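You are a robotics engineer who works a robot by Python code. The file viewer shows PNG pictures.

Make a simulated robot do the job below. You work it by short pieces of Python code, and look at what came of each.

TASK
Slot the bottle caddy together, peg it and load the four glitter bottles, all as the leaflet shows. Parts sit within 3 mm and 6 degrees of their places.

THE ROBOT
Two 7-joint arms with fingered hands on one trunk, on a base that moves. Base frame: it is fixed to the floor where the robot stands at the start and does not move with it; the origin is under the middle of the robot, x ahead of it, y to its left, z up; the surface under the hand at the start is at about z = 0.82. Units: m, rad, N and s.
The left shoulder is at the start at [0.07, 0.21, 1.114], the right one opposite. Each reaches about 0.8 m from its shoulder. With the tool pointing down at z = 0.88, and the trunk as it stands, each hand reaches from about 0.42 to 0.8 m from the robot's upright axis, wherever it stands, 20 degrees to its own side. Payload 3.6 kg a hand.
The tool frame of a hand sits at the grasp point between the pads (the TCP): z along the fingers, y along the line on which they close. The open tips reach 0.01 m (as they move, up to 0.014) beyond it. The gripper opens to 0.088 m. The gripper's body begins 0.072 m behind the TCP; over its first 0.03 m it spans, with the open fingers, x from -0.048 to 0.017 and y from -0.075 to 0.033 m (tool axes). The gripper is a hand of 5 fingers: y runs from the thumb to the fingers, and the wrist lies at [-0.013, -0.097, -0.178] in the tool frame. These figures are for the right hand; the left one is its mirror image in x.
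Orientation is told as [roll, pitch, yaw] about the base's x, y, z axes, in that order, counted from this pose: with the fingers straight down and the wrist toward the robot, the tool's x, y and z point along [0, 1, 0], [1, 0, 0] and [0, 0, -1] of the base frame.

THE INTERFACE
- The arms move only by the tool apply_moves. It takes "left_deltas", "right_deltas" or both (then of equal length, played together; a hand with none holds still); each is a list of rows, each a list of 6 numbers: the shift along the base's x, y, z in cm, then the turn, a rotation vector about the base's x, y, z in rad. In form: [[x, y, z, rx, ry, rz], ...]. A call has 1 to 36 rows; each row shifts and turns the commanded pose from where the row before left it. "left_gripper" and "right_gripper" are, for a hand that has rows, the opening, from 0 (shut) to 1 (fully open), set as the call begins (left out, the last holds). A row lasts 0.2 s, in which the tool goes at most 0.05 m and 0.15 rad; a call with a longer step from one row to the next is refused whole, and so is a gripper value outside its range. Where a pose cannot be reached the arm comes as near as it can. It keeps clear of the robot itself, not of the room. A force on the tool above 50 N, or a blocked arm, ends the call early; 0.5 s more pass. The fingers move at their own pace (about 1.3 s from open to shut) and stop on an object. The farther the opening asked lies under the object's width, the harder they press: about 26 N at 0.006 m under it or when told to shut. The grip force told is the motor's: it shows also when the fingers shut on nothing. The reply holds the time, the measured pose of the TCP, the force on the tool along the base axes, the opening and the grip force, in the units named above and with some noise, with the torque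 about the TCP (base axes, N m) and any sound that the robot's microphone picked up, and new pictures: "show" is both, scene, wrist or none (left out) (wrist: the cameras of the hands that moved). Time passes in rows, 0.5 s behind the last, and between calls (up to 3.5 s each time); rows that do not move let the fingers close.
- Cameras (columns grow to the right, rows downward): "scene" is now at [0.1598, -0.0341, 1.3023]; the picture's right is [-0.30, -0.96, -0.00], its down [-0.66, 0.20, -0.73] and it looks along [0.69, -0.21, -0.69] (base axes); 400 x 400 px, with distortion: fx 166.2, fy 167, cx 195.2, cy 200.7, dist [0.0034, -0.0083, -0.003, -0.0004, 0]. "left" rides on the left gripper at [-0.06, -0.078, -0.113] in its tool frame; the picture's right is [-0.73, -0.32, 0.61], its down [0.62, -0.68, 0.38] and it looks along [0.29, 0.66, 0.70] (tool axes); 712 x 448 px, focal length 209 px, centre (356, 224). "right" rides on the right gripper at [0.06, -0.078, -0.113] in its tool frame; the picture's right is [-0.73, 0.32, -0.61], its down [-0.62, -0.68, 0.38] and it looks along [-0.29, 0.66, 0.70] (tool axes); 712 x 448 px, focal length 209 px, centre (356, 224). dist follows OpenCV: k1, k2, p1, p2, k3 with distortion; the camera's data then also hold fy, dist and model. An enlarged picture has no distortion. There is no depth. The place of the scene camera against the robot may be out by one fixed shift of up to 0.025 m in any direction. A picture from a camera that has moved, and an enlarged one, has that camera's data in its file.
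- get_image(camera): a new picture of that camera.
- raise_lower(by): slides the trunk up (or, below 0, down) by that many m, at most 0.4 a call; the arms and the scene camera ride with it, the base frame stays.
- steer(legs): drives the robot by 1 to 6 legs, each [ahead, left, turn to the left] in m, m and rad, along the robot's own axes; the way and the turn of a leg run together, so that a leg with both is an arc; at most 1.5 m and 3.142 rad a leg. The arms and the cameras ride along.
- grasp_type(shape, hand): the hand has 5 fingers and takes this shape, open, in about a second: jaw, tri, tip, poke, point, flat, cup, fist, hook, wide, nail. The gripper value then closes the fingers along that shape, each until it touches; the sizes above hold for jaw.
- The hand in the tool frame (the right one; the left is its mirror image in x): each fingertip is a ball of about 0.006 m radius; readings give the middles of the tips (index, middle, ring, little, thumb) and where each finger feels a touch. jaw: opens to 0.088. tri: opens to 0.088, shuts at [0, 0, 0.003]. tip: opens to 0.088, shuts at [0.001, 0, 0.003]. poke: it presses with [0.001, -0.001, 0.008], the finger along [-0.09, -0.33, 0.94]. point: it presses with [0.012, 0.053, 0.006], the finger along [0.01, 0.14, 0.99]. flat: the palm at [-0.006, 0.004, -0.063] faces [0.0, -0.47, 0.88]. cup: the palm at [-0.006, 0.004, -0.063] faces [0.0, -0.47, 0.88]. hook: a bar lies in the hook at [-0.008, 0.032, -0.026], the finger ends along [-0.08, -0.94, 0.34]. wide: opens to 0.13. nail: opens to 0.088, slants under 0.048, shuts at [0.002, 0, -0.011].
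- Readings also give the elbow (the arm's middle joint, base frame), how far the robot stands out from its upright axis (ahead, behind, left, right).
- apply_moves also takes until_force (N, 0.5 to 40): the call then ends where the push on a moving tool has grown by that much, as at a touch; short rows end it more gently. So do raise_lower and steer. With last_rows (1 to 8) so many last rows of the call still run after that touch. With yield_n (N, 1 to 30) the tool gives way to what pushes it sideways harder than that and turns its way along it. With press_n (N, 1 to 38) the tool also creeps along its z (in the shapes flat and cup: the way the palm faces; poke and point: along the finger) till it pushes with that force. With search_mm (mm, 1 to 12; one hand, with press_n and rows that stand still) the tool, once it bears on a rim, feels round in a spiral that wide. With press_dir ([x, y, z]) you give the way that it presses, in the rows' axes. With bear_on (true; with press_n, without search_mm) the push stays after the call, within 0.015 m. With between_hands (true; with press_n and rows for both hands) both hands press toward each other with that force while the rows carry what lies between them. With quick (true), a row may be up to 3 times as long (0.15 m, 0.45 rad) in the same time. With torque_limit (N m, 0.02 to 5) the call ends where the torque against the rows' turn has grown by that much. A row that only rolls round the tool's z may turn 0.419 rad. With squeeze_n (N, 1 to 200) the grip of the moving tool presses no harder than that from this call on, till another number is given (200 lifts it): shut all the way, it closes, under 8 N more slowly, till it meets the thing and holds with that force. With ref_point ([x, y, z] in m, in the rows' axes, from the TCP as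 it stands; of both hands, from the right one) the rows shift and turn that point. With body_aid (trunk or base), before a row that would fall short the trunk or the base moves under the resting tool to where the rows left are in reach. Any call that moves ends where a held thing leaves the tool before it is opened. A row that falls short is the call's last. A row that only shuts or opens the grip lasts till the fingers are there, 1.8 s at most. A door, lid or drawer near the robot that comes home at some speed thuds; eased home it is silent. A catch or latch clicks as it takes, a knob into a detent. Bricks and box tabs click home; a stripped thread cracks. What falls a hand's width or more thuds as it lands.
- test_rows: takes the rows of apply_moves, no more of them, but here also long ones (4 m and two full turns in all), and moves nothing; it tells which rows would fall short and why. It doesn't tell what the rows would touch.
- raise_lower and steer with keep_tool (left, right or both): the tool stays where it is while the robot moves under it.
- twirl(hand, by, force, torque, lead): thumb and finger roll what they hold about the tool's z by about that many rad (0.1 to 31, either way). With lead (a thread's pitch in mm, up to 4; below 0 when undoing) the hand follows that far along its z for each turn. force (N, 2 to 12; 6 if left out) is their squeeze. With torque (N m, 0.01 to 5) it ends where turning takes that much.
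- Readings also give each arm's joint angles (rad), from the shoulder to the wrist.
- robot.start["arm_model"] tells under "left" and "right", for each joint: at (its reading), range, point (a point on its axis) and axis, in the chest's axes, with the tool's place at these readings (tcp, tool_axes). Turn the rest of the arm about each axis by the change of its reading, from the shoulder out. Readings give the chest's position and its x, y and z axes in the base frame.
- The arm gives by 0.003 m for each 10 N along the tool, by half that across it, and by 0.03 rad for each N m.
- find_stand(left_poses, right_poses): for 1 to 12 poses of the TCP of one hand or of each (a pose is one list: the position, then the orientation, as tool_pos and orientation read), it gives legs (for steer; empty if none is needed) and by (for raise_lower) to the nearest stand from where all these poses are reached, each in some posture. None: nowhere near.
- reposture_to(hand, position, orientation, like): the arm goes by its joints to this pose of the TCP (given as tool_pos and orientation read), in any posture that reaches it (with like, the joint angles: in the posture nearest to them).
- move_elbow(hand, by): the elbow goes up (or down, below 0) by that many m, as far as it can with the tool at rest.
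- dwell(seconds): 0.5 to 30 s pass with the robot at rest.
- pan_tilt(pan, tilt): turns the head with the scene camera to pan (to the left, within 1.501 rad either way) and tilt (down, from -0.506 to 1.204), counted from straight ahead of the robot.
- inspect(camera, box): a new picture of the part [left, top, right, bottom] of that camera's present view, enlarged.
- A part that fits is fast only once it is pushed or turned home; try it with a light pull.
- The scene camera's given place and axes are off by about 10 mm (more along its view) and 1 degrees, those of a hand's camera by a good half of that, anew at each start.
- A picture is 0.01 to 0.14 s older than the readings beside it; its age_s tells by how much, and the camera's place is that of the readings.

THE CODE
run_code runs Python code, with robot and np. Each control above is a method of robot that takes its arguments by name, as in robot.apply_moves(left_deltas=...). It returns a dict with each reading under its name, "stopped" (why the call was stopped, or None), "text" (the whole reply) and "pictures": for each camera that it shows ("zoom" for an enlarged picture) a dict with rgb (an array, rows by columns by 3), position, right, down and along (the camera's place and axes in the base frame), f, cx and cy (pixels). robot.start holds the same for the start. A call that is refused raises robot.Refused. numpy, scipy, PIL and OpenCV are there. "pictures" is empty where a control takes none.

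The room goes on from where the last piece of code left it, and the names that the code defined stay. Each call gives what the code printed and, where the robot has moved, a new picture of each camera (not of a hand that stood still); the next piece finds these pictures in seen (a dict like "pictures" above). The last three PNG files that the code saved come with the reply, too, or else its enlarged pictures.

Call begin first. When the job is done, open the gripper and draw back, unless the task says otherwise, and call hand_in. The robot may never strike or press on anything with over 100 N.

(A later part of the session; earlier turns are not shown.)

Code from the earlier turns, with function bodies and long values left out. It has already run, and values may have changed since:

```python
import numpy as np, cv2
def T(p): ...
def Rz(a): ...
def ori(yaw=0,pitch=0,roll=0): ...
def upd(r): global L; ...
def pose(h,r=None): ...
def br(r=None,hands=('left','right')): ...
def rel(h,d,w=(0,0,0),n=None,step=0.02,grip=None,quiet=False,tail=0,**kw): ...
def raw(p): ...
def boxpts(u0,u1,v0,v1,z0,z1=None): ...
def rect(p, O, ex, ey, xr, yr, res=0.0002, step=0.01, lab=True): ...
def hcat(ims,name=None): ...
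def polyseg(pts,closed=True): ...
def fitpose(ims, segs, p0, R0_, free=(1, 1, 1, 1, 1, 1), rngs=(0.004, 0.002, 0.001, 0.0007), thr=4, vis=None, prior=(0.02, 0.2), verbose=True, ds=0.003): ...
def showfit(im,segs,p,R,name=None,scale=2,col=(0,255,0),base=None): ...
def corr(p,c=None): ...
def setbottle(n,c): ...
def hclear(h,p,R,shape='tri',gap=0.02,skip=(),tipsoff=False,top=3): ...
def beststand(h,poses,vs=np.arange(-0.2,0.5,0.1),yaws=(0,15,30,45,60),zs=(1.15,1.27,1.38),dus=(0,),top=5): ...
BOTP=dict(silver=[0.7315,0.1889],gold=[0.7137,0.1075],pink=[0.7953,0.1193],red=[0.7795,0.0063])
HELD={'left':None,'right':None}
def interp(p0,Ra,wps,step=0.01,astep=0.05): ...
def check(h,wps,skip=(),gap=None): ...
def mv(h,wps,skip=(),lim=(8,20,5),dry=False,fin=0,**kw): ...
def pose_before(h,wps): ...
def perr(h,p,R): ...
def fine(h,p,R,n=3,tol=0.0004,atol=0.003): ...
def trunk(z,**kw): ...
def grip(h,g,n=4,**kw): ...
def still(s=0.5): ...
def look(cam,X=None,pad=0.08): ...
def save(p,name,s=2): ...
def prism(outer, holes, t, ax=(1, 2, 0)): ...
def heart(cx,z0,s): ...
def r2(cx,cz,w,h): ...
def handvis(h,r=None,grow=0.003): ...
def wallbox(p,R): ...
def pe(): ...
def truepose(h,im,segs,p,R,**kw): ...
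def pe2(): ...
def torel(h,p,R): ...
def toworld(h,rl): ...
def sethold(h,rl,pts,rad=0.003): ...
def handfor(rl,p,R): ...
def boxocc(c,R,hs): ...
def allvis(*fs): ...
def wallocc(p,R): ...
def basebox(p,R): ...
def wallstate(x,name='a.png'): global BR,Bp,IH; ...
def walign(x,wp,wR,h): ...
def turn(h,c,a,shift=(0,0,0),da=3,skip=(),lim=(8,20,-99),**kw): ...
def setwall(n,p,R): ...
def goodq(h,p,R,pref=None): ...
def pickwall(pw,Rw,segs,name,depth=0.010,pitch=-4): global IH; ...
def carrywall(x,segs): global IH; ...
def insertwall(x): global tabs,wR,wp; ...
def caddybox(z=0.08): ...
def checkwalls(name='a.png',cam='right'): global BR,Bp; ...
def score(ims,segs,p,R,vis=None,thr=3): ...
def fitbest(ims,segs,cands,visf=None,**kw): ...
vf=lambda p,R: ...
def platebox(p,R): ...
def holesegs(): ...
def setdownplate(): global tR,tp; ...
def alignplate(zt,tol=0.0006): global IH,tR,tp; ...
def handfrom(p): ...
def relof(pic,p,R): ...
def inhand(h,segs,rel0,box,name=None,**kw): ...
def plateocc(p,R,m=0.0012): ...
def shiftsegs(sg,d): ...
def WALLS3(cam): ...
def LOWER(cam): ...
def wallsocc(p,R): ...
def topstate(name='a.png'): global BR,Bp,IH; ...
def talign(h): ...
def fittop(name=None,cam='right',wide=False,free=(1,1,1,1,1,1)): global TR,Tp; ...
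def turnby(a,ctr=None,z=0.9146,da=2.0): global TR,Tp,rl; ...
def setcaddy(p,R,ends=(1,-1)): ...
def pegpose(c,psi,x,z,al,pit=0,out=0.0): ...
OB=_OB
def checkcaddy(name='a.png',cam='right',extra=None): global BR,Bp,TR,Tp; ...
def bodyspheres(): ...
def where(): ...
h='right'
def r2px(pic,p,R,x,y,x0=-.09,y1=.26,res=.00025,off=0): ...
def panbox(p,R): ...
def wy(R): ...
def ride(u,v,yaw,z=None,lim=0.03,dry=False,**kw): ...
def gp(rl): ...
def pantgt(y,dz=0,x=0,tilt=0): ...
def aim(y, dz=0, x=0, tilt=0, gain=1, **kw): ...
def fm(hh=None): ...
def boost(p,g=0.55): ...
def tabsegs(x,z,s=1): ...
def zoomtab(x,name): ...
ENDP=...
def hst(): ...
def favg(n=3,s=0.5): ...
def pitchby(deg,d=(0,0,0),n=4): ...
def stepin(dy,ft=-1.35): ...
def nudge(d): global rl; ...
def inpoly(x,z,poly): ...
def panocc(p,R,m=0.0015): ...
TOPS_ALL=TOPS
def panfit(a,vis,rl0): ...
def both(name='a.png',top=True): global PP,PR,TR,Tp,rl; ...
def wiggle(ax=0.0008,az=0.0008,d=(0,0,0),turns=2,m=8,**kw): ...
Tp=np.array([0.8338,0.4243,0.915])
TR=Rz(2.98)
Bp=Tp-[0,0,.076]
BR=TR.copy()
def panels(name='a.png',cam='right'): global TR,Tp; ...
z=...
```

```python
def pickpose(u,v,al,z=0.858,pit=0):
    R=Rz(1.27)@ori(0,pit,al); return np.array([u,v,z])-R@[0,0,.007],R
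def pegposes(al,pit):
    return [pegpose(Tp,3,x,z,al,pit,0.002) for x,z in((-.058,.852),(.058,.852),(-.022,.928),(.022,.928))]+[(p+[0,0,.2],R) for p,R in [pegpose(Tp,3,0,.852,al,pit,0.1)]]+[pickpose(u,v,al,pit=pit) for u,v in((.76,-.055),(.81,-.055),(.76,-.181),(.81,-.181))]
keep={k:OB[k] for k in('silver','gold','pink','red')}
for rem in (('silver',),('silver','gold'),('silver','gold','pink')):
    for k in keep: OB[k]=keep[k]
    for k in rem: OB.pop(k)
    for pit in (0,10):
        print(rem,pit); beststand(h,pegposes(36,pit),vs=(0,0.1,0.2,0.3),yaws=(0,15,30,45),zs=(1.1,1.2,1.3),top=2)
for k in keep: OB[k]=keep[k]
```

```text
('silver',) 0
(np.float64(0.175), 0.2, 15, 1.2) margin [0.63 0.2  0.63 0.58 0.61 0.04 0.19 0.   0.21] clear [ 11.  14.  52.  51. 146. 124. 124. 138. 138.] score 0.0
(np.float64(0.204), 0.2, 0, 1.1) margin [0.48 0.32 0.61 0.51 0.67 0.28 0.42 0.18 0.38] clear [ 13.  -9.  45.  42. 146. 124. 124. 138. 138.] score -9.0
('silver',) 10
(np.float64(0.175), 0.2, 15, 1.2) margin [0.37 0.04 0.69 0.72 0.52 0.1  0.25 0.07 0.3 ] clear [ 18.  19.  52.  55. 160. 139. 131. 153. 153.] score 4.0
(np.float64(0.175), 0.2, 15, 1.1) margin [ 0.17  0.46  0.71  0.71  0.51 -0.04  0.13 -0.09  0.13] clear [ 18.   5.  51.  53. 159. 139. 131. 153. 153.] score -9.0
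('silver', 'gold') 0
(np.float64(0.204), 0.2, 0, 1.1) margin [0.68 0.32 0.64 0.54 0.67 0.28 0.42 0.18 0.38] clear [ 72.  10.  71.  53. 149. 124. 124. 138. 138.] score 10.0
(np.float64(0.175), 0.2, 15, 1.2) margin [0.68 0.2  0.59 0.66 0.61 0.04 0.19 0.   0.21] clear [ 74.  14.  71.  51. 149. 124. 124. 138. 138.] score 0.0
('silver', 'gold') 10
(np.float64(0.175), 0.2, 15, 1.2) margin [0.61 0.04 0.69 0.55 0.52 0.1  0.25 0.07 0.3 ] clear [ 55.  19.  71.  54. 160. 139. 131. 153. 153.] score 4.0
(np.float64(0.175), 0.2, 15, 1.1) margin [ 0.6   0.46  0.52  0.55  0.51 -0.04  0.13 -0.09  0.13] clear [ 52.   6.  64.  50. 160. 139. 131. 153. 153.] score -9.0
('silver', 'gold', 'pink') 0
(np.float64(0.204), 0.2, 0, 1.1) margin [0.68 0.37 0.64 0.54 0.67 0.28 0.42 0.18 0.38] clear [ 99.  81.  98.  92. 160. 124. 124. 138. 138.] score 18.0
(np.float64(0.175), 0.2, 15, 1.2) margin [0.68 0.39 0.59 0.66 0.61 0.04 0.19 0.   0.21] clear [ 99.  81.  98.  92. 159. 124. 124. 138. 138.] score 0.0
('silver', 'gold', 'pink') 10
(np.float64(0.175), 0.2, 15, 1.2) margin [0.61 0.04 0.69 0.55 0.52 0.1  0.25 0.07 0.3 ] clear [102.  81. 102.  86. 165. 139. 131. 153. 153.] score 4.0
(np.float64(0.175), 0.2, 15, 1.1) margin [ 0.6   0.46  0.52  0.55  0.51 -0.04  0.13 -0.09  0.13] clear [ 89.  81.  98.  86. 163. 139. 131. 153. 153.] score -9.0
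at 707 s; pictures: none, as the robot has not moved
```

```python
PARK={'pink':(0.915,-0.04),'gold':(0.915,0.05),'silver':(0.915,0.14)}
for yw in (0,20,40):
    ps=[(np.array([*BOTP[k],z]),ori(yw,0,0)) for k in PARK for z in(0.988,)]+[(np.array([*PARK[k],z]),ori(yw,0,0)) for k in PARK for z in(0.982,1.03)]
    print(yw); beststand(h,ps,vs=(0.1,0.2,0.3),yaws=(0,15,30),zs=(1.15,1.25,1.35),top=2)
```

```text
0
(np.float64(0.178), 0.1, 15, 1.35) margin [0.42 0.3  0.31 0.58 0.63 0.52 0.55 0.27 0.45] clear [117. 142. 126. 124. 169. 117. 164. 112. 159.] score 27.0
(np.float64(0.204), 0.2, 0, 1.35) margin [0.51 0.33 0.35 0.44 0.57 0.44 0.59 0.25 0.44] clear [117. 142. 126. 124. 169. 117. 164. 112. 159.] score 25.0
20
(np.float64(0.178), 0.1, 15, 1.35) margin [0.57 0.34 0.47 0.6  0.62 0.54 0.58 0.29 0.47] clear [119. 142. 133. 139. 164. 117. 162. 115. 160.] score 29.0
(np.float64(0.206), 0.1, 0, 1.15) margin [0.51 0.28 0.49 0.56 0.5  0.55 0.5  0.31 0.27] clear [119. 142. 133. 139. 164. 115. 162. 115. 160.] score 27.0
40
(np.float64(0.204), 0.2, 0, 1.25) margin [0.52 0.26 0.41 0.27 0.35 0.4  0.46 0.33 0.41] clear [127. 142. 123. 144. 144. 125. 142. 126. 140.] score 26.0
(np.float64(0.16), 0.1, 30, 1.35) margin [0.41 0.24 0.41 0.41 0.35 0.54 0.49 0.54 0.64] clear [127. 142. 123. 144. 144. 126. 142. 126. 140.] score 24.0
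at 707 s; pictures: none, as the robot has not moved
```

```python
mv(h,([0.68,0.27,1.28],ori(60,0,0)),grip=0.6)
ride(0.2,0.2,0,1.3)
```

```text
check {'hand': (139, 'ER', 23), 'arm': (178, 'wall'), 'held': (999,), 'margin': 0.21, 'err': 0.0, 'q': array([ 1.57,  1.28, -1.35,  2.16,  1.35, -1.2 ,  0.58])} 
t=708.8 stop=None baseT=(0.160,0.150,40.5) chest_z=1.3998
 right: p=[0.6796 0.2704 1.2799] ypr=[60.4  0.2 -0.2] F=[ 0.4 -0.4 -0.7] M=[ 0.   -0.01 -0.02] gap=0.0509 gf=0.1 el=[ 0.617 -0.11   1.406] q=[ 1.58  1.28 -1.37  2.16  1.35 -1.19  0.58]
  arm clear (345, 'wall')
ride ((0.12, 'gold'), ('r', 't', 'z'))
t=713.9 stop=stopped in leg 1: the robot was blocked (base on something outside, ahead, 0.07 m up); the commanded pose is now the measured one baseT=(0.188,0.188,-0.5) chest_z=1.3985
 left: p=[0.7739 0.5401 1.4252] ypr=[-0.3 -0.  15. ] F=[ 0.4  0.5 -0.4] M=[-0.02  0.02  0.  ] gap=0.0875 gf=0.0 el=[0.413 0.628 1.542] q=[ 2.4   0.92 -2.1   1.54  1.5  -1.29  0.47]
 right: p=[ 0.6675 -0.0587  1.2786] ypr=[20.   0.3 -0.2] F=[-0.   0.8 -0.3] M=[-0.01 -0.01  0.03] gap=0.0511 gf=0.1 el=[ 0.371 -0.309  1.406] q=[ 1.58  1.28 -1.37  2.16  1.35 -1.19  0.58]
  | stops so far: 1
  | stopped in leg 1: the robot was blocked (base on something outside, ahead, 0.07 m up); the commanded pose is now the measured one
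Traceback (most recent call last):
  File "code146", line 2, in <module>
    ride(0.2,0.2,0,1.3)
    ~~~~^^^^^^^^^^^^^^^
  File "code105", line 29, in ride
    if r['stopped']: br(r); raise RuntimeError('stopped')
                            ^^^^^^^^^^^^^^^^^^^^^^^^^^^^^
RuntimeError: stopped
at 714 s; pictures: scene, right, left
```

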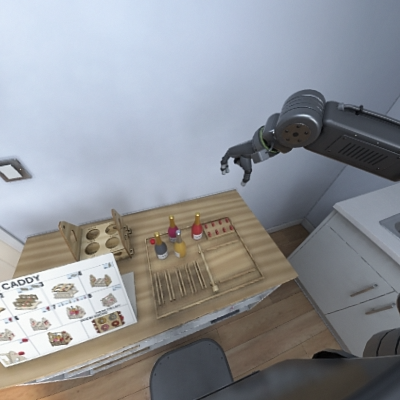

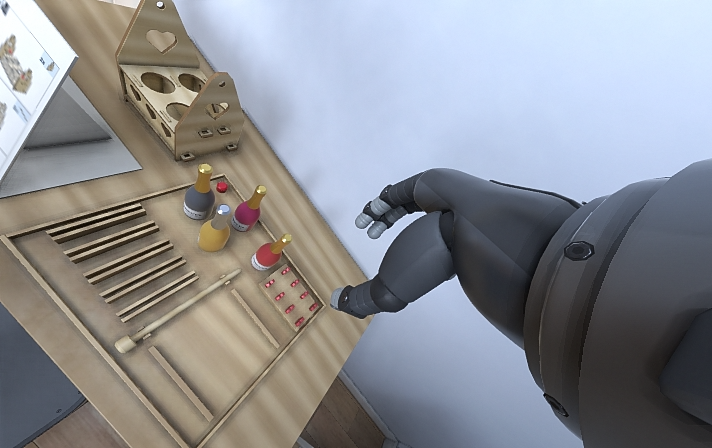

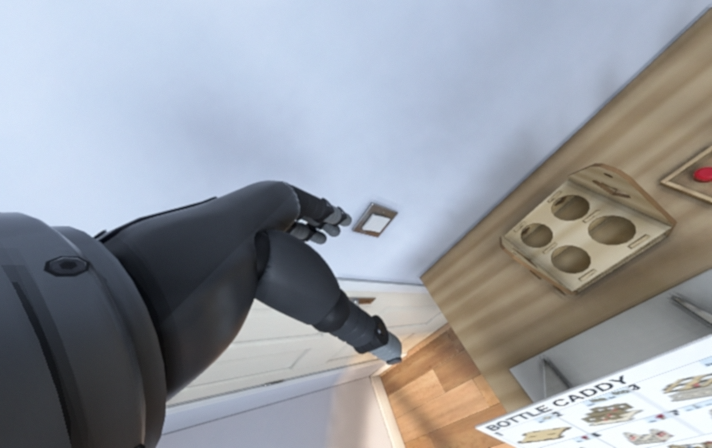

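```python
def umax(v,yaw):
    a=np.radians(yaw); ext=0.125*(abs(np.cos(a))+abs(np.sin(a)))+0.115
    return 0.453-0.0222*v-max(ext+0.008,0.272+0.02*min(abs(yaw)/25,1))
r=upd(robot.steer(legs=[[-0.012,0,0]])); print(where()); trunk(1.3); br()
a=panels()
z=look(h,boxpts(0.69,0.84,-0.2,0.22,0.82,1.0),pad=0.03); save(z,'b.png',2)
```

```text
(np.float64(0.17738216497312076), np.float64(0.18818476970639408), np.float64(-0.17188733853924712))
t=717.4 stop=None baseT=(0.177,0.188,-0.2) chest_z=1.2999
 left: p=[0.7602 0.5374 1.3276] ypr=[-0.3 -0.3 15.1] F=[-0.5  0.2  0.2] M=[-0.04  0.02  0.05] gap=0.0875 gf=0.0 el=[0.4   0.627 1.441] q=[ 2.4   0.92 -2.11  1.54  1.5  -1.28  0.47]
 right: p=[ 0.6542 -0.0604  1.1808] ypr=[20.   0.2 -0.2] F=[0.8 0.1 0.3] M=[0.04 0.01 0.02] gap=0.0511 gf=0.0 el=[ 0.36  -0.309  1.306] q=[ 1.58  1.27 -1.37  2.16  1.35 -1.19  0.58]
  | stops so far: 1
 top [0.8333 0.423  0.9141] [2.9 0.  0. ]
 panel 1 (83, 320) upper [-1.  -0.7  0.8] lower [-1.3 -1.3  0.8] ypr [ 0.2   0.28 -0.42]
 panel -1 (227, 461) upper [-0.4 -1.6  0.5] lower [-0.6 -1.4  0.5] ypr [0.15 0.19 0.15]
at 717 s; pictures: scene, right, left, a.png, b.png
```

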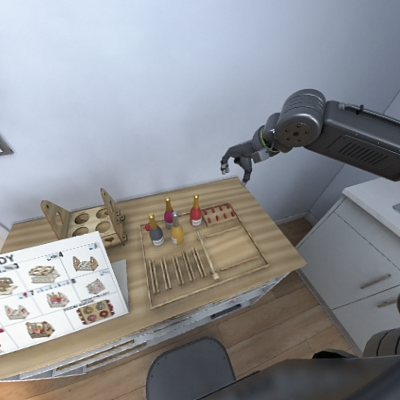

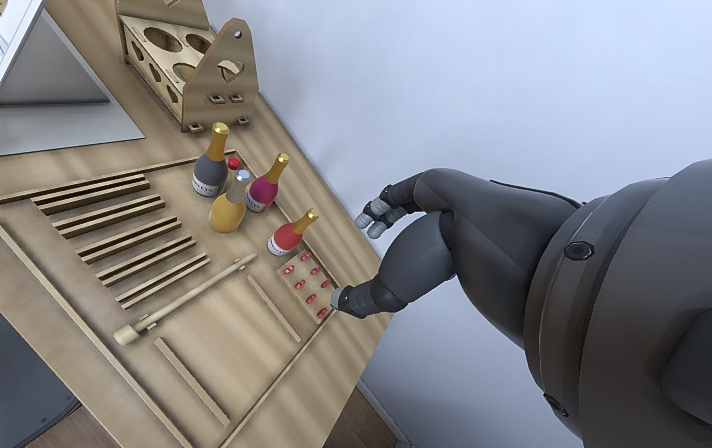

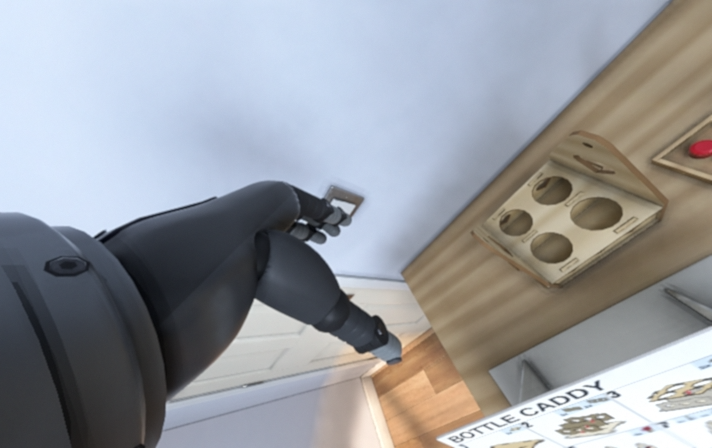

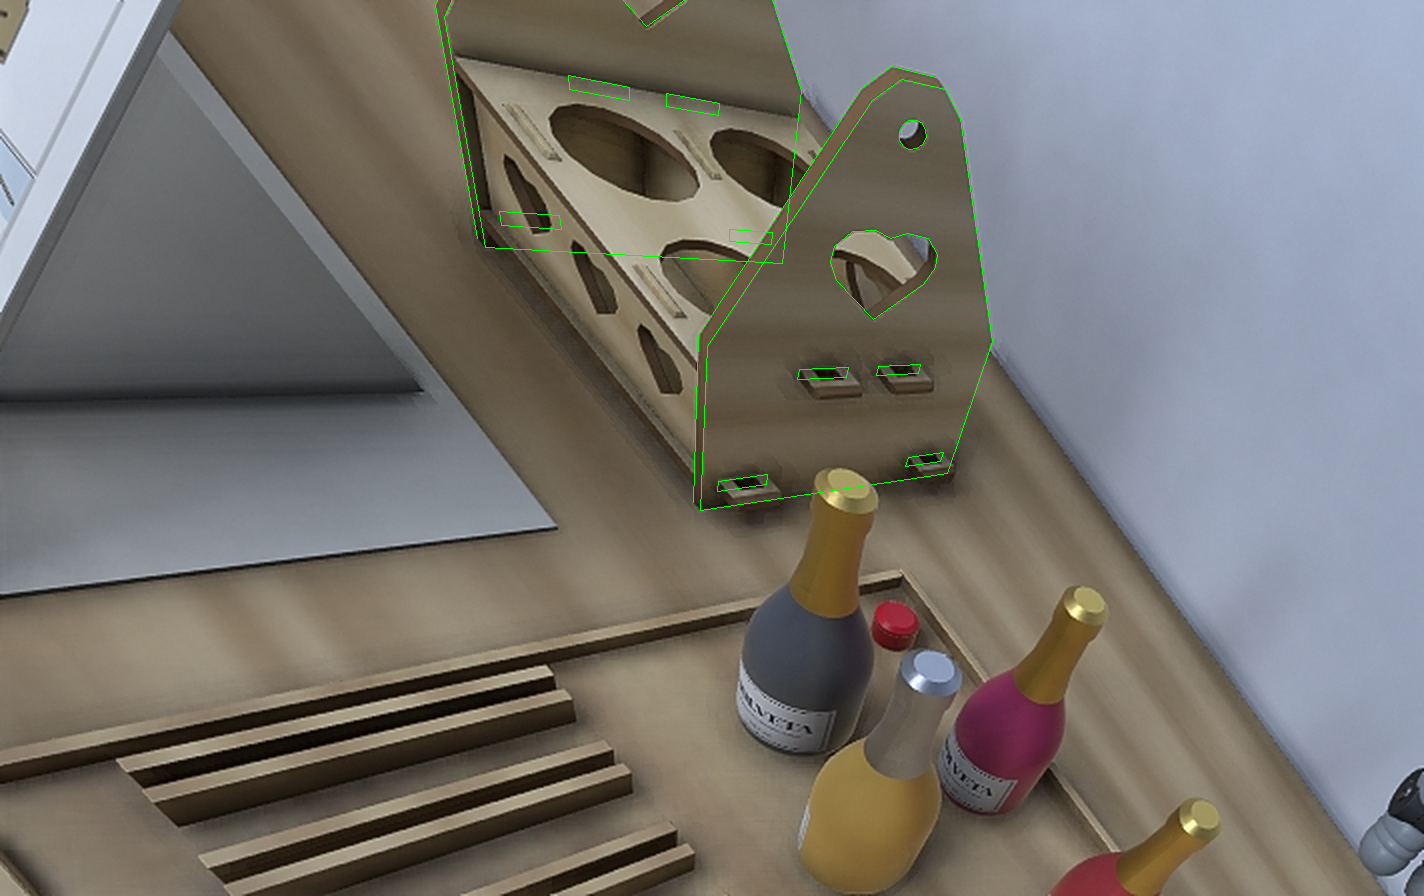

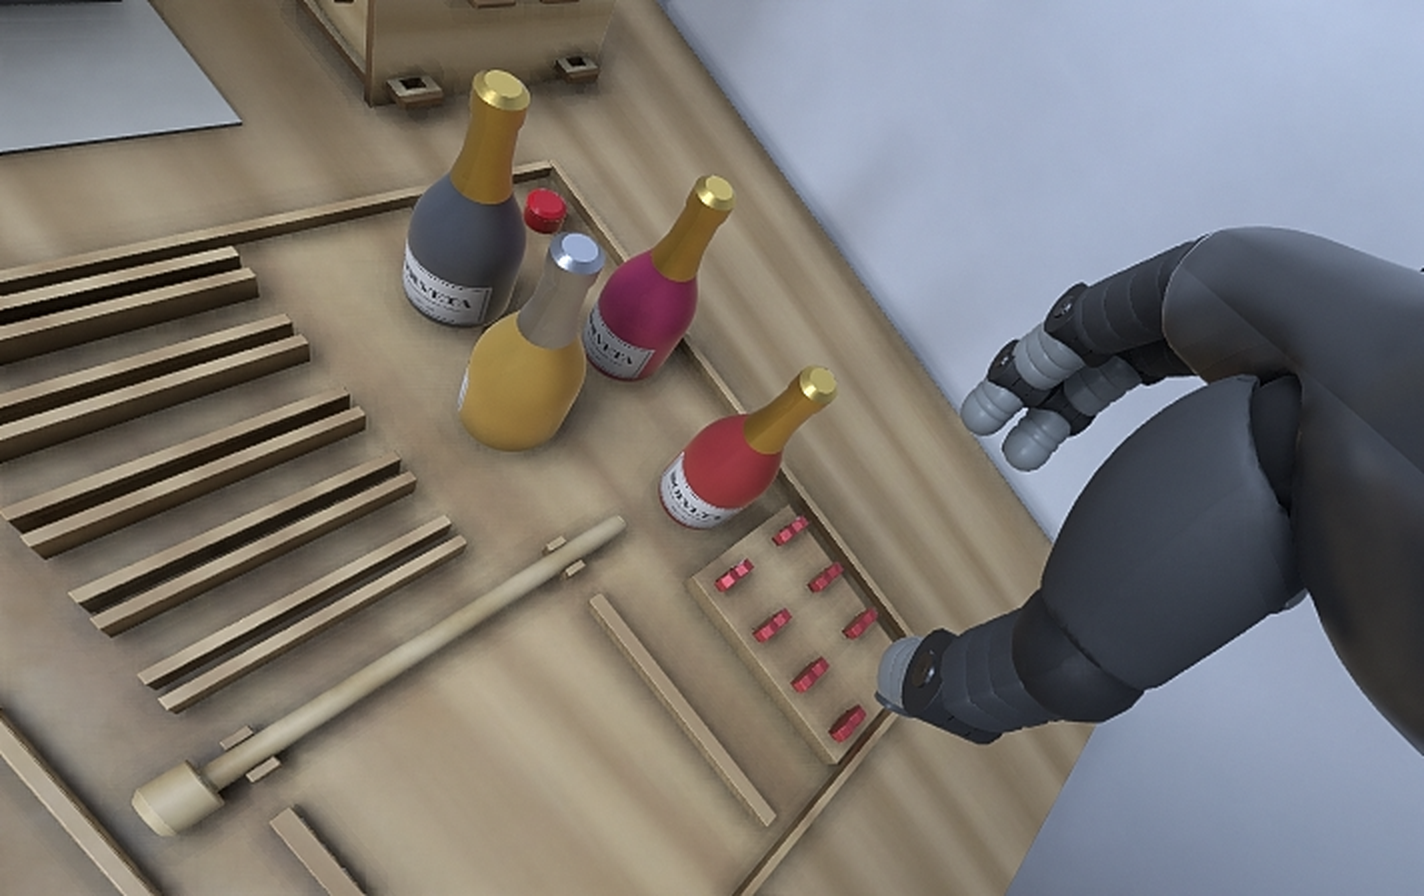

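```python
def sideview(pic,c,res=0.00025,xr=(-.04,.04),zr=(-.01,.2)):
    o=T(corr(pic)['position']); d=np.array(c)-o; d[2]=0; d/=np.linalg.norm(d); ex=np.array([d[1],-d[0],0])
    return rect(pic,c,ex,[0,0,1],xr,zr,res=res)
c=np.array([*BOTP['red'],0.823])
s1=look('scene',np.array([c+[dx,dy,dz] for dx in(-.03,.03) for dy in(-.03,.03) for dz in(0,.19)]),pad=0.05)
c2=np.array([*BOTP['silver'],0.823])
s2=look(h,np.array([c2+[dx,dy,dz] for dx in(-.03,.03) for dy in(-.03,.03) for dz in(0,.19)]),pad=0.05)
s3=look('scene',np.array([c2+[dx,dy,dz] for dx in(-.03,.03) for dy in(-.03,.03) for dz in(0,.19)]),pad=0.05)
hcat([sideview(s1,c,zr=(-.03,.2)),sideview(s2,c2,zr=(-.03,.2)),sideview(s3,c2,zr=(-.03,.2))],'a.png')
for p_,cc in((s1,c),(s2,c2),(s3,c2)):
    d=T(corr(p_)['position'])-cc; print(np.hypot(d[0],d[1]).round(3),d[2].round(3))
```

```text
0.465 0.644
0.285 0.469
0.393 0.644
at 717 s; pictures: a.png
```

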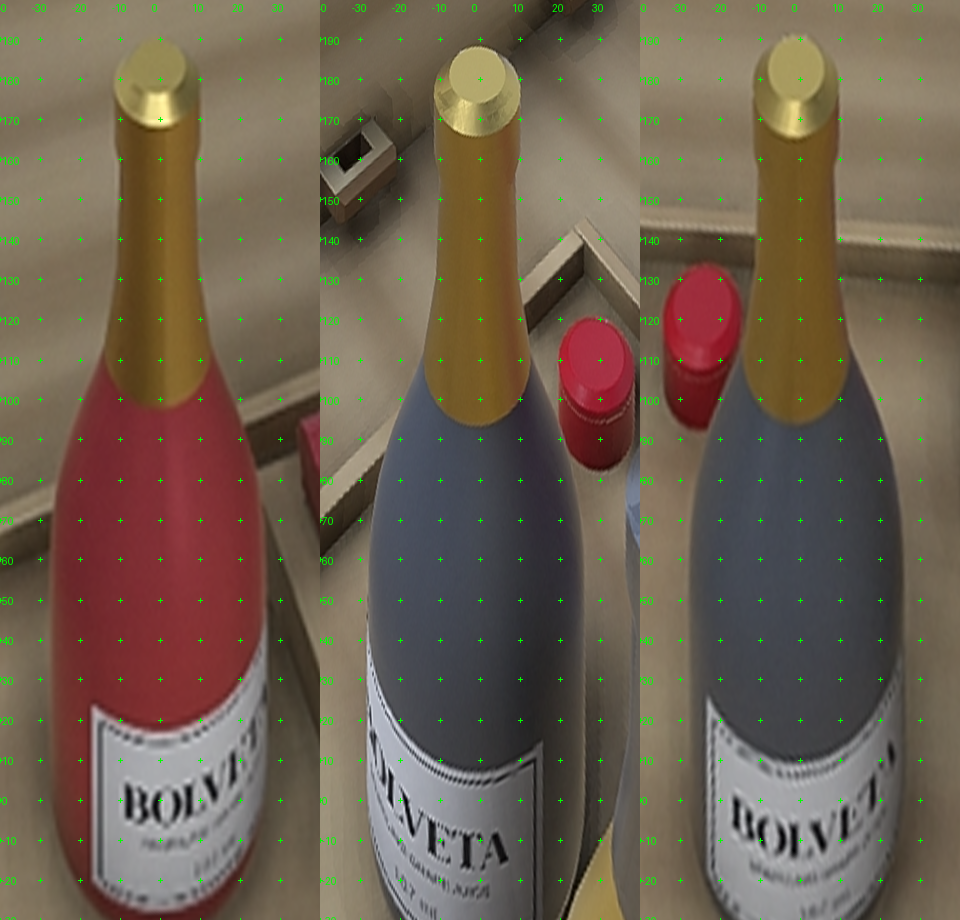

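```python
BPROF=np.array([(26.8,4),(26.8,30),(26.8,58),(26,68),(23.5,80),(18.8,95),(13.3,112),(10.6,128),(9.5,142),(9.5,157),(10.8,162),(10.8,177)])/1000
def revolve(prof,rims=()):
    def f(cam):
        rho=np.hypot(cam[0],cam[1]); pc=np.arctan2(cam[1],cam[0]); out=[]
        for (r0,z0),(r1,z1) in zip(prof,prof[1:]):
            s=(r1-r0)/(z1-z0); c=(r0+s*(cam[2]-z0))/rho
            if abs(c)>0.9 or z1-z0<0.006: continue
            for sg in(1,-1):
                ph=pc+sg*np.arccos(c); d=np.array([np.cos(ph),np.sin(ph),0]); out.append((d*r0+[0,0,z0],d*r1+[0,0,z1]))
        for r,z,half in rims:
            t=np.linspace(-half,half,int(half/0.35)*2+1)+pc
            out+=polyseg([[r*np.cos(a),r*np.sin(a),z] for a in t],False)
        return out
    return f
BOTM=revolve(BPROF,[(.007,.181,np.pi),(.0108,.177,1.3),(.0133,.112,1.2)])
def botbox(p,R=np.eye(3)): return np.array([p+R@[dx,dy,dz] for dx in(-.03,.03) for dy in(-.03,.03) for dz in(0,.185)])
def botocc(ps):
    def f(pc,X):
        o=T(pc['position']); ok=np.ones(len(X),bool)
        for t in np.linspace(0.3,0.98,60):
            Q=o+(X-o)*t
            for p in ps: ok&=np.hypot(Q[:,0]-p[0],Q[:,1]-p[1])>np.interp(Q[:,2]-p[2],BPROF[:,1],BPROF[:,0]+.001,left=-1,right=-1)
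        return ok
    return f
BOT={k:np.array([*BOTP[k],0.823]) for k in BOTP}
def fitbot(k,pics,name=None,im=None,free=(1,1,0,0,0,0),R=np.eye(3),extra=None):
    vis=allvis(botocc([BOT[j] for j in BOT if j!=k]),*([handvis(h)] if pics[0]['cam']==h else []),*([extra] if extra else []))
    p,R=fitpose(pics,BOTM,BOT[k],R,free=free,vis=vis,thr=3,verbose=False,ds=0.002); s=score(pics,BOTM,p,R,vis,3); print(' ',k,p.round(4),wy(R)[1:],s)
    if name: showfit(pics[0],BOTM,p,R,name,base=im)
    return p,R,s
im=None
for k in BOT:
    p,R,s=fitbot(k,[z]); BOT[k]=p; setbottle(k,p); im=showfit(z,BOTM,p,R,'b.png',base=im)
Rb=ori(15,0,0)
def botgrasp(p,Rb,zg=.153): return p+[0,0,zg]-Rb@[0,0,.007]
pg=botgrasp(BOT['pink'],Rb)
mv(h,[(pg+[0,0,0.15],Rb),(pg+[0,0,0.06],Rb)],grip=0.5)
a=look(h,botbox(BOT['pink']),pad=0.04); p,R,s=fitbot('pink',[a],'a.png')
```

```text
silver [0.7303 0.1889 0.823 ] [0. 0.] (55, 128)
  gold [0.7144 0.1073 0.823 ] [0. 0.] (59, 128)
  pink [0.7968 0.1174 0.823 ] [0. 0.] (71, 128)
  red [0.779  0.0056 0.823 ] [0. 0.] (63, 128)
check {'hand': (36, 'pink', 40), 'arm': (175, 'gold'), 'held': (999,), 'margin': 0.2, 'err': 0.0002, 'q': array([ 1.38,  0.51, -1.54,  1.51,  0.92, -1.05,  0.89])} 
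t=720.9 stop=None baseT=(0.177,0.188,-0.2) chest_z=1.2953
 right: p=[0.7969 0.1159 1.0419] ypr=[15.2 -0.1  0.1] F=[-0.9 -0.1  0.5] M=[0.01 0.   0.  ] gap=0.0435 gf=0.1 el=[ 0.524 -0.154  1.244] q=[ 1.39  0.52 -1.55  1.52  0.93 -1.04  0.89]
  | stops so far: 1
  arm clear (172, 'gold')
  pink [0.7993 0.1171 0.823 ] [0. 0.] (56, 126)
at 721 s; pictures: scene, right, b.png, a.png
```

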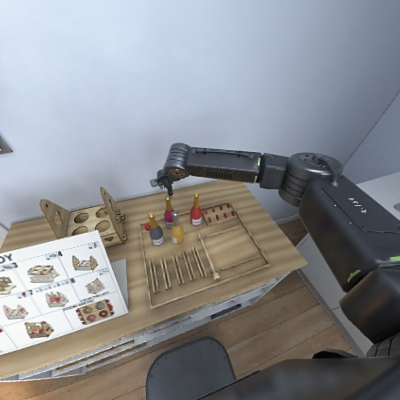

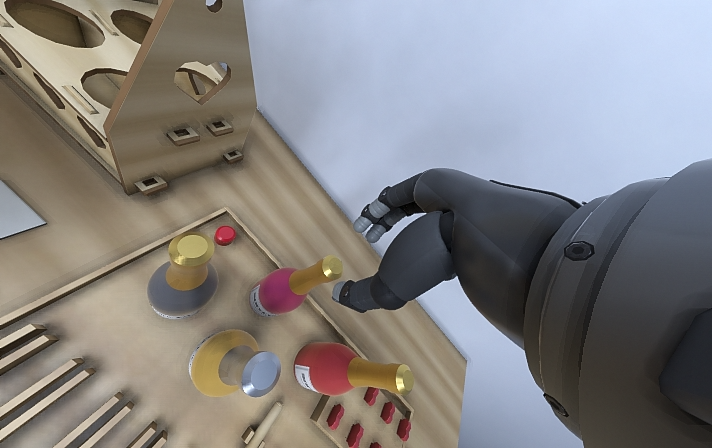

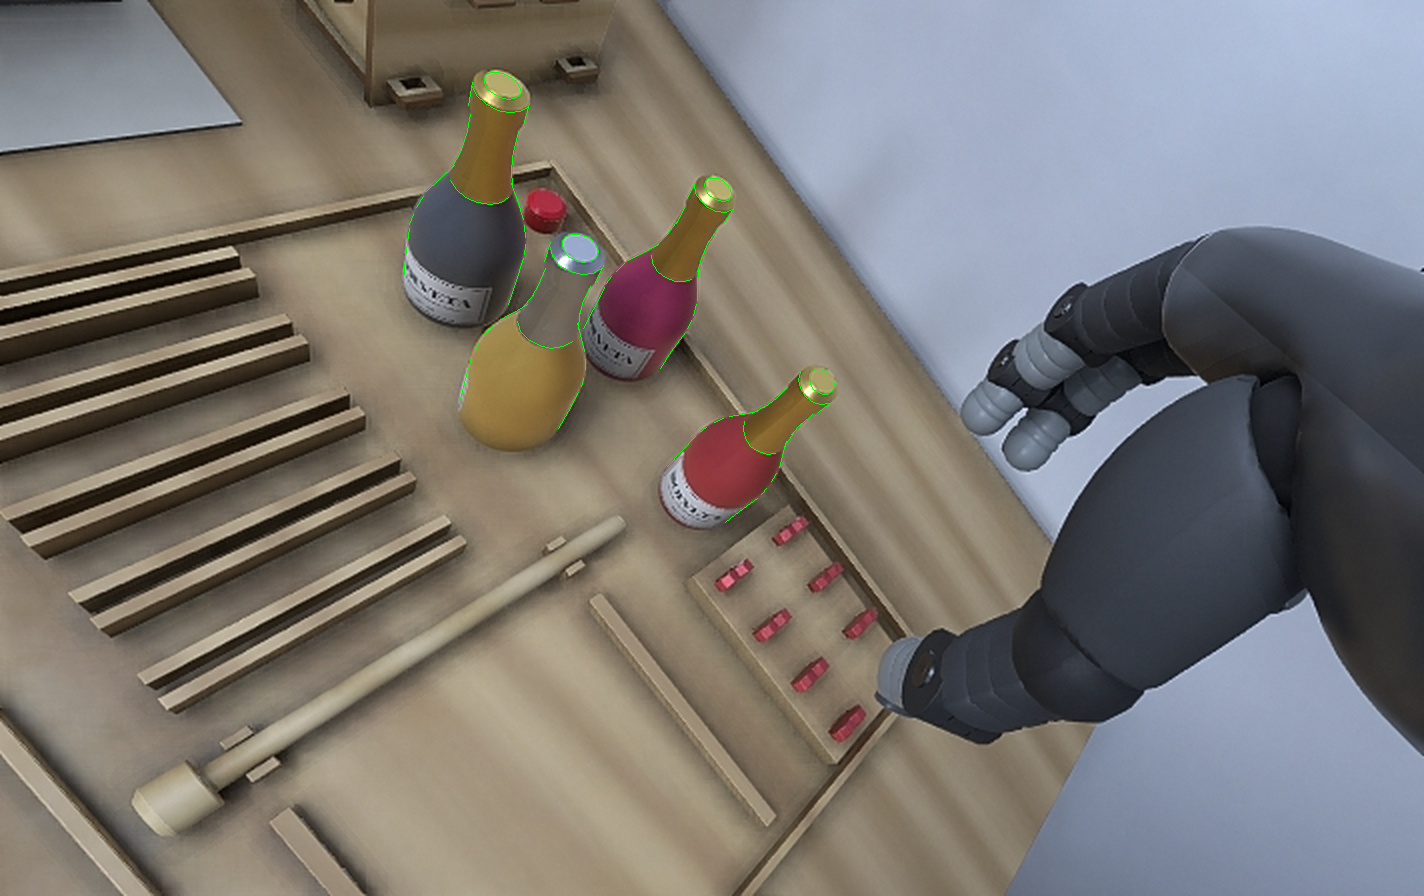

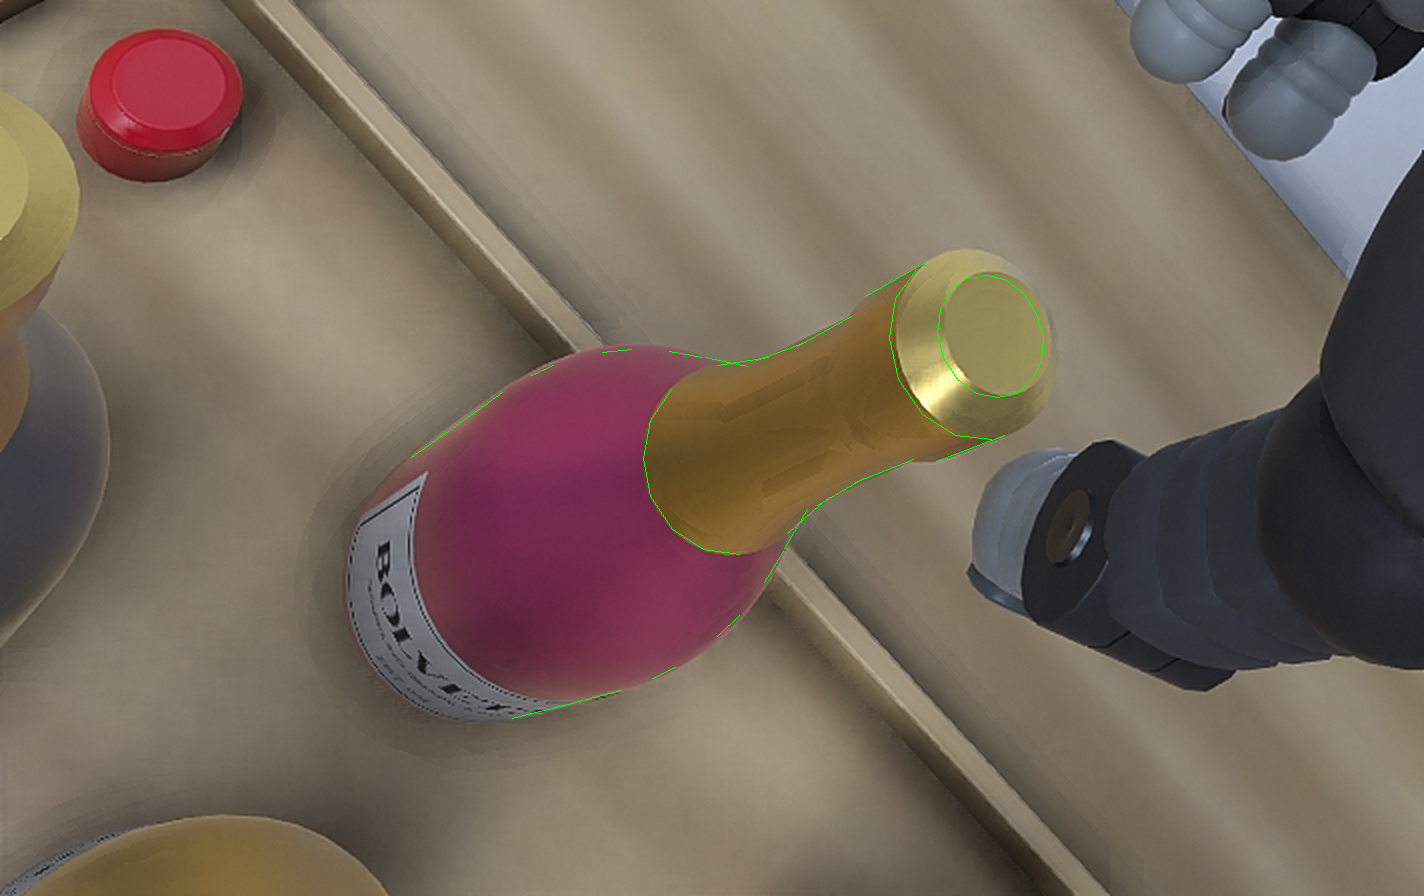

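```python
def neckrel(k,name='a.png',free=(1,1,1,0,0,0),R=np.eye(3),zg=.153):
    a=look(h,botbox(BOT[k],R),pad=0.04); p,R,s=fitbot(k,[a],name,free=free,R=R); BOT[k]=p; r_=relof(a,p,R)
    e=r_[0]+r_[1]@[0,0,zg]; print('  neck in tool',(e*1000).round(1)); return r_,e,s
r_,e,s=neckrel('pink',None)
pg=botgrasp(BOT['pink'],Rb)
mv(h,(pg,Rb),skip=('pink',),step=0.008,until_force=3,lim=(8,20,5))
r_,e,s=neckrel('pink')
```

```text
pink [0.7976 0.1178 0.8268] [0. 0.] (106, 126)
  neck in tool [ 1.3  1.  62.3]
check {'hand': (30, 'gold', 17), 'arm': (118, 'gold'), 'held': (999,), 'margin': 0.39, 'err': 0.0001, 'q': array([ 1.3 ,  0.48, -1.58,  1.45,  0.85, -0.95,  0.92])} 
t=723.6 stop=None baseT=(0.177,0.188,-0.2) chest_z=1.2953
 right: p=[0.7972 0.1193 0.9863] ypr=[14.7  0.1  0.1] F=[0.1 0.2 0.7] M=[-0.01 -0.03 -0.01] gap=0.0435 gf=0.0 el=[ 0.521 -0.142  1.217] q=[ 1.29  0.48 -1.57  1.45  0.84 -0.96  0.92]
  | stops so far: 1
  arm clear (118, 'gold')
  pink [0.7977 0.1187 0.8266] [0. 0.] (79, 90)
  neck in tool [ 0.8 -0.1  7.6]
at 724 s; pictures: scene, right, a.png
```

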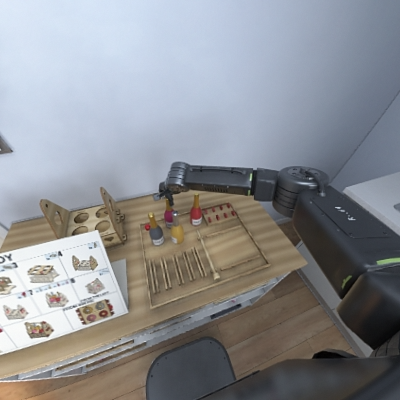

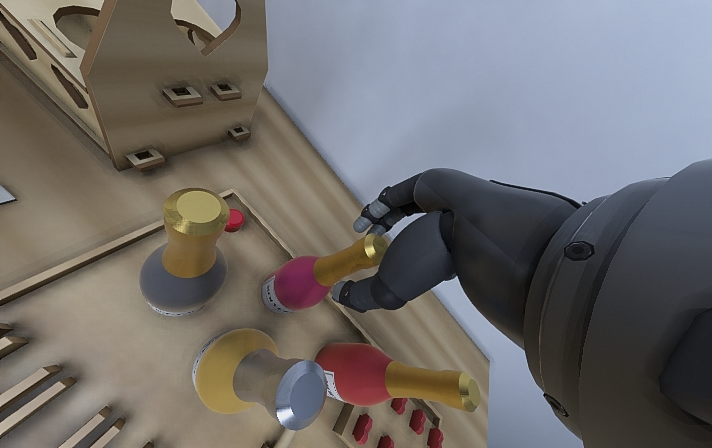

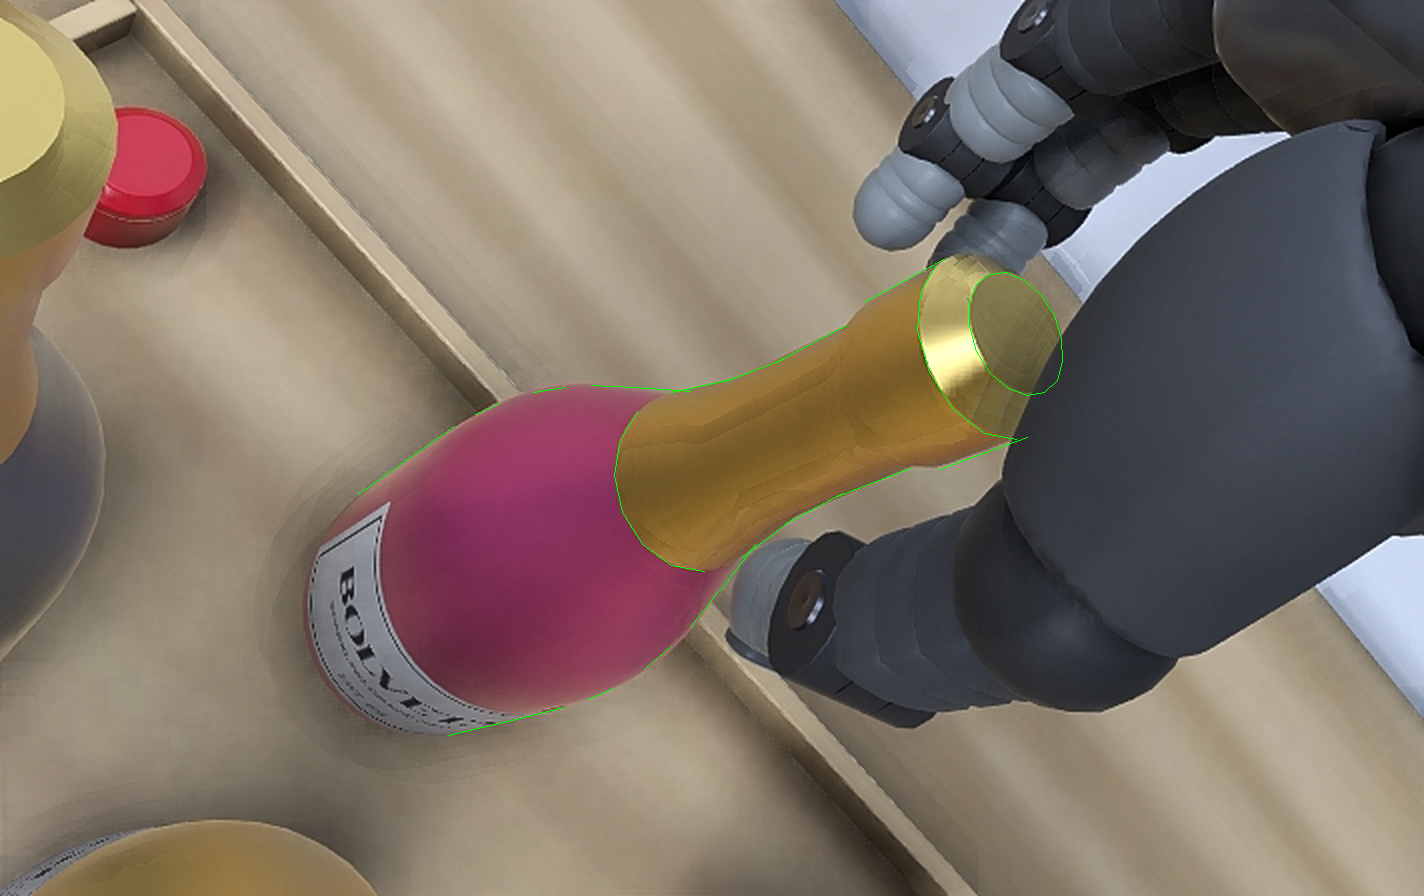

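```python
grip(h,0.0,n=6,squeeze_n=18); r_,e,s=neckrel('pink',None,free=(1,1,1,1,1,0))
rel(h,[0,0,0.008],n=4,tail=4); BOT['pink']=toworld(h,r_)[0]; r_,e,s=neckrel('pink',free=(1,1,1,1,1,0))
```

```text
t=726.1 stop=None baseT=(0.177,0.188,-0.2) chest_z=1.2953
 right: p=[0.7972 0.1194 0.986 ] ypr=[14.7  0.1  0.1] F=[0.2 0.8 0. ] M=[0.01 0.01 0.03] gap=0.0141 gf=13.0 el=[ 0.521 -0.142  1.217] q=[ 1.29  0.48 -1.57  1.45  0.83 -0.96  0.92]
  | left_mean force: [-0.04, 0.02, 0.06]
  | right_mean force: [0.13, 0.12, 0.3]
  | right_touch: [[0.0051, 0.0081, 0.0034], [-0.0061, 0.0092, 0.0029], -, -, [-0.0003, -0.0099, 0.0018]]
  | stops so far: 1
  pink [0.7974 0.1187 0.8267] [-0.06  0.17] (75, 91)
  neck in tool [ 0.4 -0.6  7.2]
t=727.8 stop=None baseT=(0.177,0.188,-0.2) chest_z=1.2953
 right: p=[0.7992 0.1168 0.9943] ypr=[14.7  0.2  0.1] F=[-0.1 -0.  -3.5] M=[0.03 0.01 0.  ] gap=0.0122 gf=18.4 el=[ 0.522 -0.143  1.221] q=[ 1.3   0.49 -1.56  1.46  0.85 -0.98  0.91]
  | left_mean force: [-0.04, -0.3, 0.01]
  | right_mean force: [-0.21, -0.14, -3.33]
  | right_touch: [[0.0045, 0.0084, 0.0031], [-0.0064, 0.009, 0.0032], -, -, [-0.0001, -0.0097, 0.0026]]
  | stops so far: 1
  pink [0.7952 0.1158 0.8337] [ 0.79 -0.81] (81, 99)
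  neck in tool [-0.1 -0.5  8.1]
at 728 s; pictures: scene, right, a.png
```

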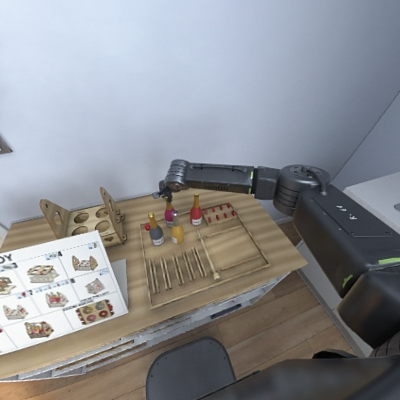

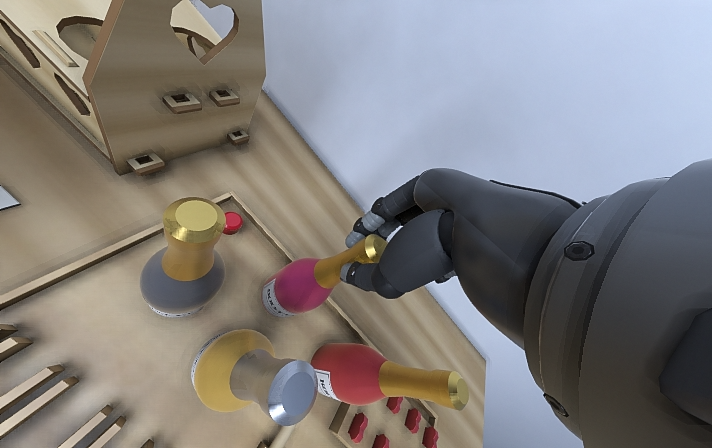

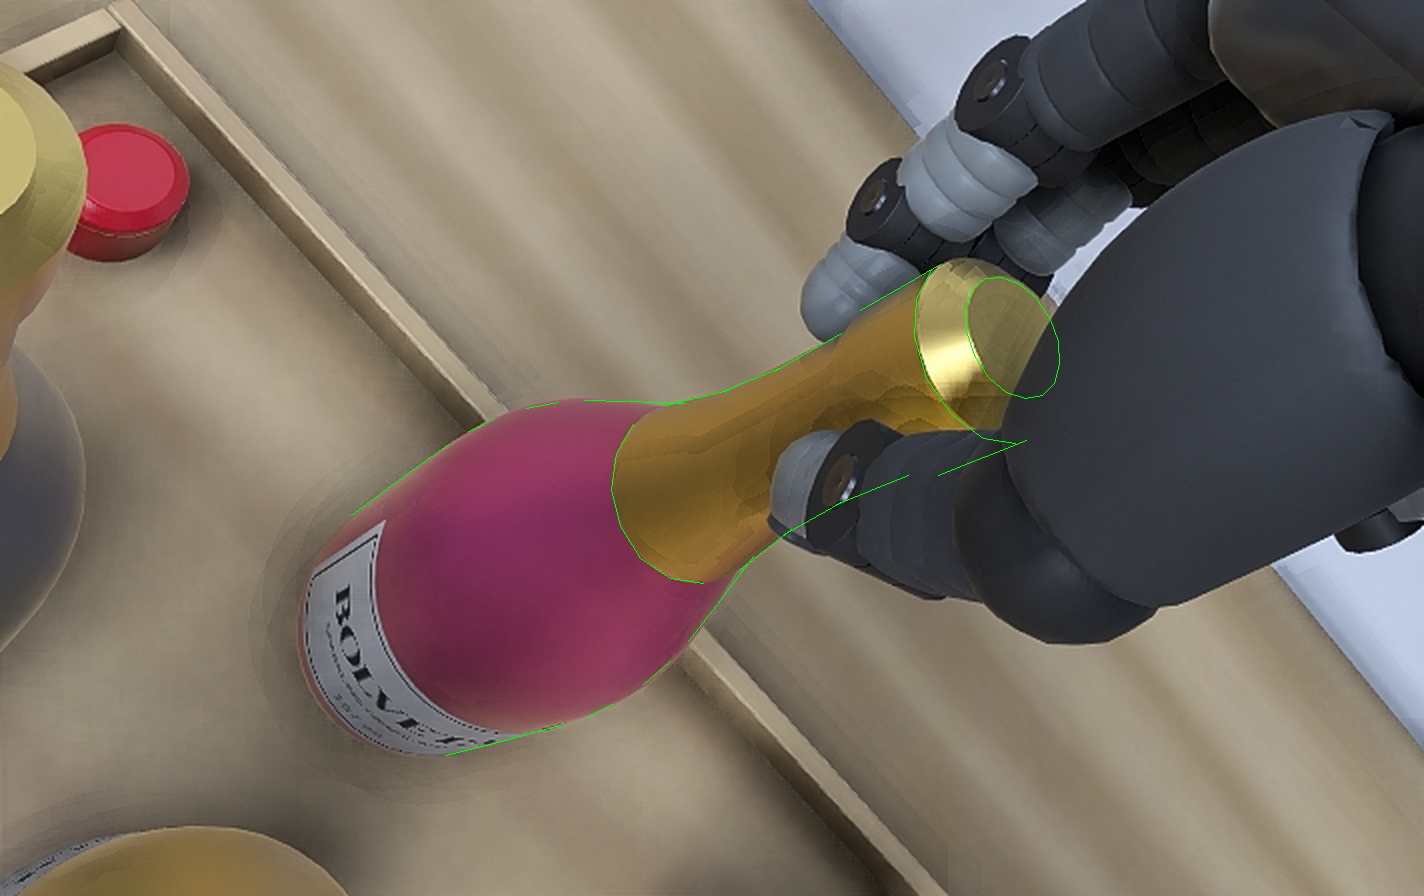

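```python
BPTS=np.array([[r*np.cos(t),r*np.sin(t),z] for r,z in((.024,-.001),(.024,.06),(.015,.095)) for t in np.arange(8)*np.pi/4])
def parkbottle(k,via,dest,Rb,r_,zfloor=0.817):
    OB.pop(k,None); sethold(h,r_,BPTS); p0,_=pose(h); off=p0-toworld(h,r_)[0]; off[:2]=0
    zt=0.823+0.0037+0.03
    wps=[(np.r_[p0[:2],zt+off[2]],Rb)]+[(np.r_[v,zt+off[2]],Rb) for v in list(via)+[dest]]
    mv(h,wps,step=0.012,lim=(8,20,-9)); BOT[k]=toworld(h,r_)[0]; r_,e,s=neckrel(k,None,free=(1,1,1,1,1,0))
    assert s[0]>0.6*s[1] and e[2]<0.016
    dz=zfloor+0.0037+0.005-BOT[k][2]; rel(h,[0,0,dz],step=0.007,tail=2,quiet=True,until_force=2)
    r=rel(h,[0,0,-0.01],n=12,quiet=True,until_force=2.5); still(0.5); hst(); assert r['stopped']
    if fm()[2]<-0.7: rel(h,[0,0,-0.0008],n=1,tail=3,quiet=True); hst()
    BOT[k]=toworld(h,r_)[0]; grip(h,0.5,n=5,quiet=True); HELD[h]=None
    r_,e,s=neckrel(k,'a.png',free=(1,1,1,1,1,0))
    rel(h,[0,0,0.06],step=0.012,quiet=True,until_force=3); BOT[k][2]=zfloor+0.0037; setbottle(k,BOT[k]); hst()
parkbottle('pink',[(0.89,0.09)],PARK['pink'],Rb,r_)
```

```text
check {'hand': (49, 'gold', 17), 'arm': (134, 'gold'), 'held': (6, 'tray'), 'margin': 0.4, 'err': 0.0002, 'q': array([ 1.34,  0.4 , -1.38,  0.66,  1.38, -0.82, -0.03])} 
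t=733.4 stop=None baseT=(0.177,0.188,-0.2) chest_z=1.296
 right: p=[ 0.9131 -0.0386  1.0188] ypr=[15.2 -0.1 -0.2] F=[ 0.1  0.5 -3. ] M=[ 0.   -0.05  0.  ] gap=0.0123 gf=18.0 el=[ 0.53  -0.121  1.237] q=[ 1.34  0.41 -1.37  0.69  1.36 -0.82 -0.01]
  | right_touch: [[0.0038, 0.0081, 0.0027], [-0.0066, 0.0091, 0.0027], -, -, [0.0009, -0.0105, 0.0018]]
  | stops so far: 1
  arm clear (169, 'red')
  pink [ 0.9108 -0.0408  0.856 ] [ 0.66 -0.39] (73, 96)
  neck in tool [-0.4 -0.7  8.1]
  hand [ 0.9138 -0.038   0.981 ] [15.2 -0.1 -0.2] F [-0.16  0.17 -1.7 ] 
  hand [ 0.9138 -0.0382  0.9809] [15.2 -0.1 -0.2] F [-0.1   0.23 -2.01] 
  pink [ 0.9111 -0.0362  0.8201] [-0.08 -0.02] (75, 100)
  neck in tool [ 2.1 -0.7  7.3]
  hand [ 0.9138 -0.0381  1.0398] [15.2 -0.1 -0.2] F [-0.06 -0.36  0.1 ]
at 745 s; pictures: scene, right, a.png
```

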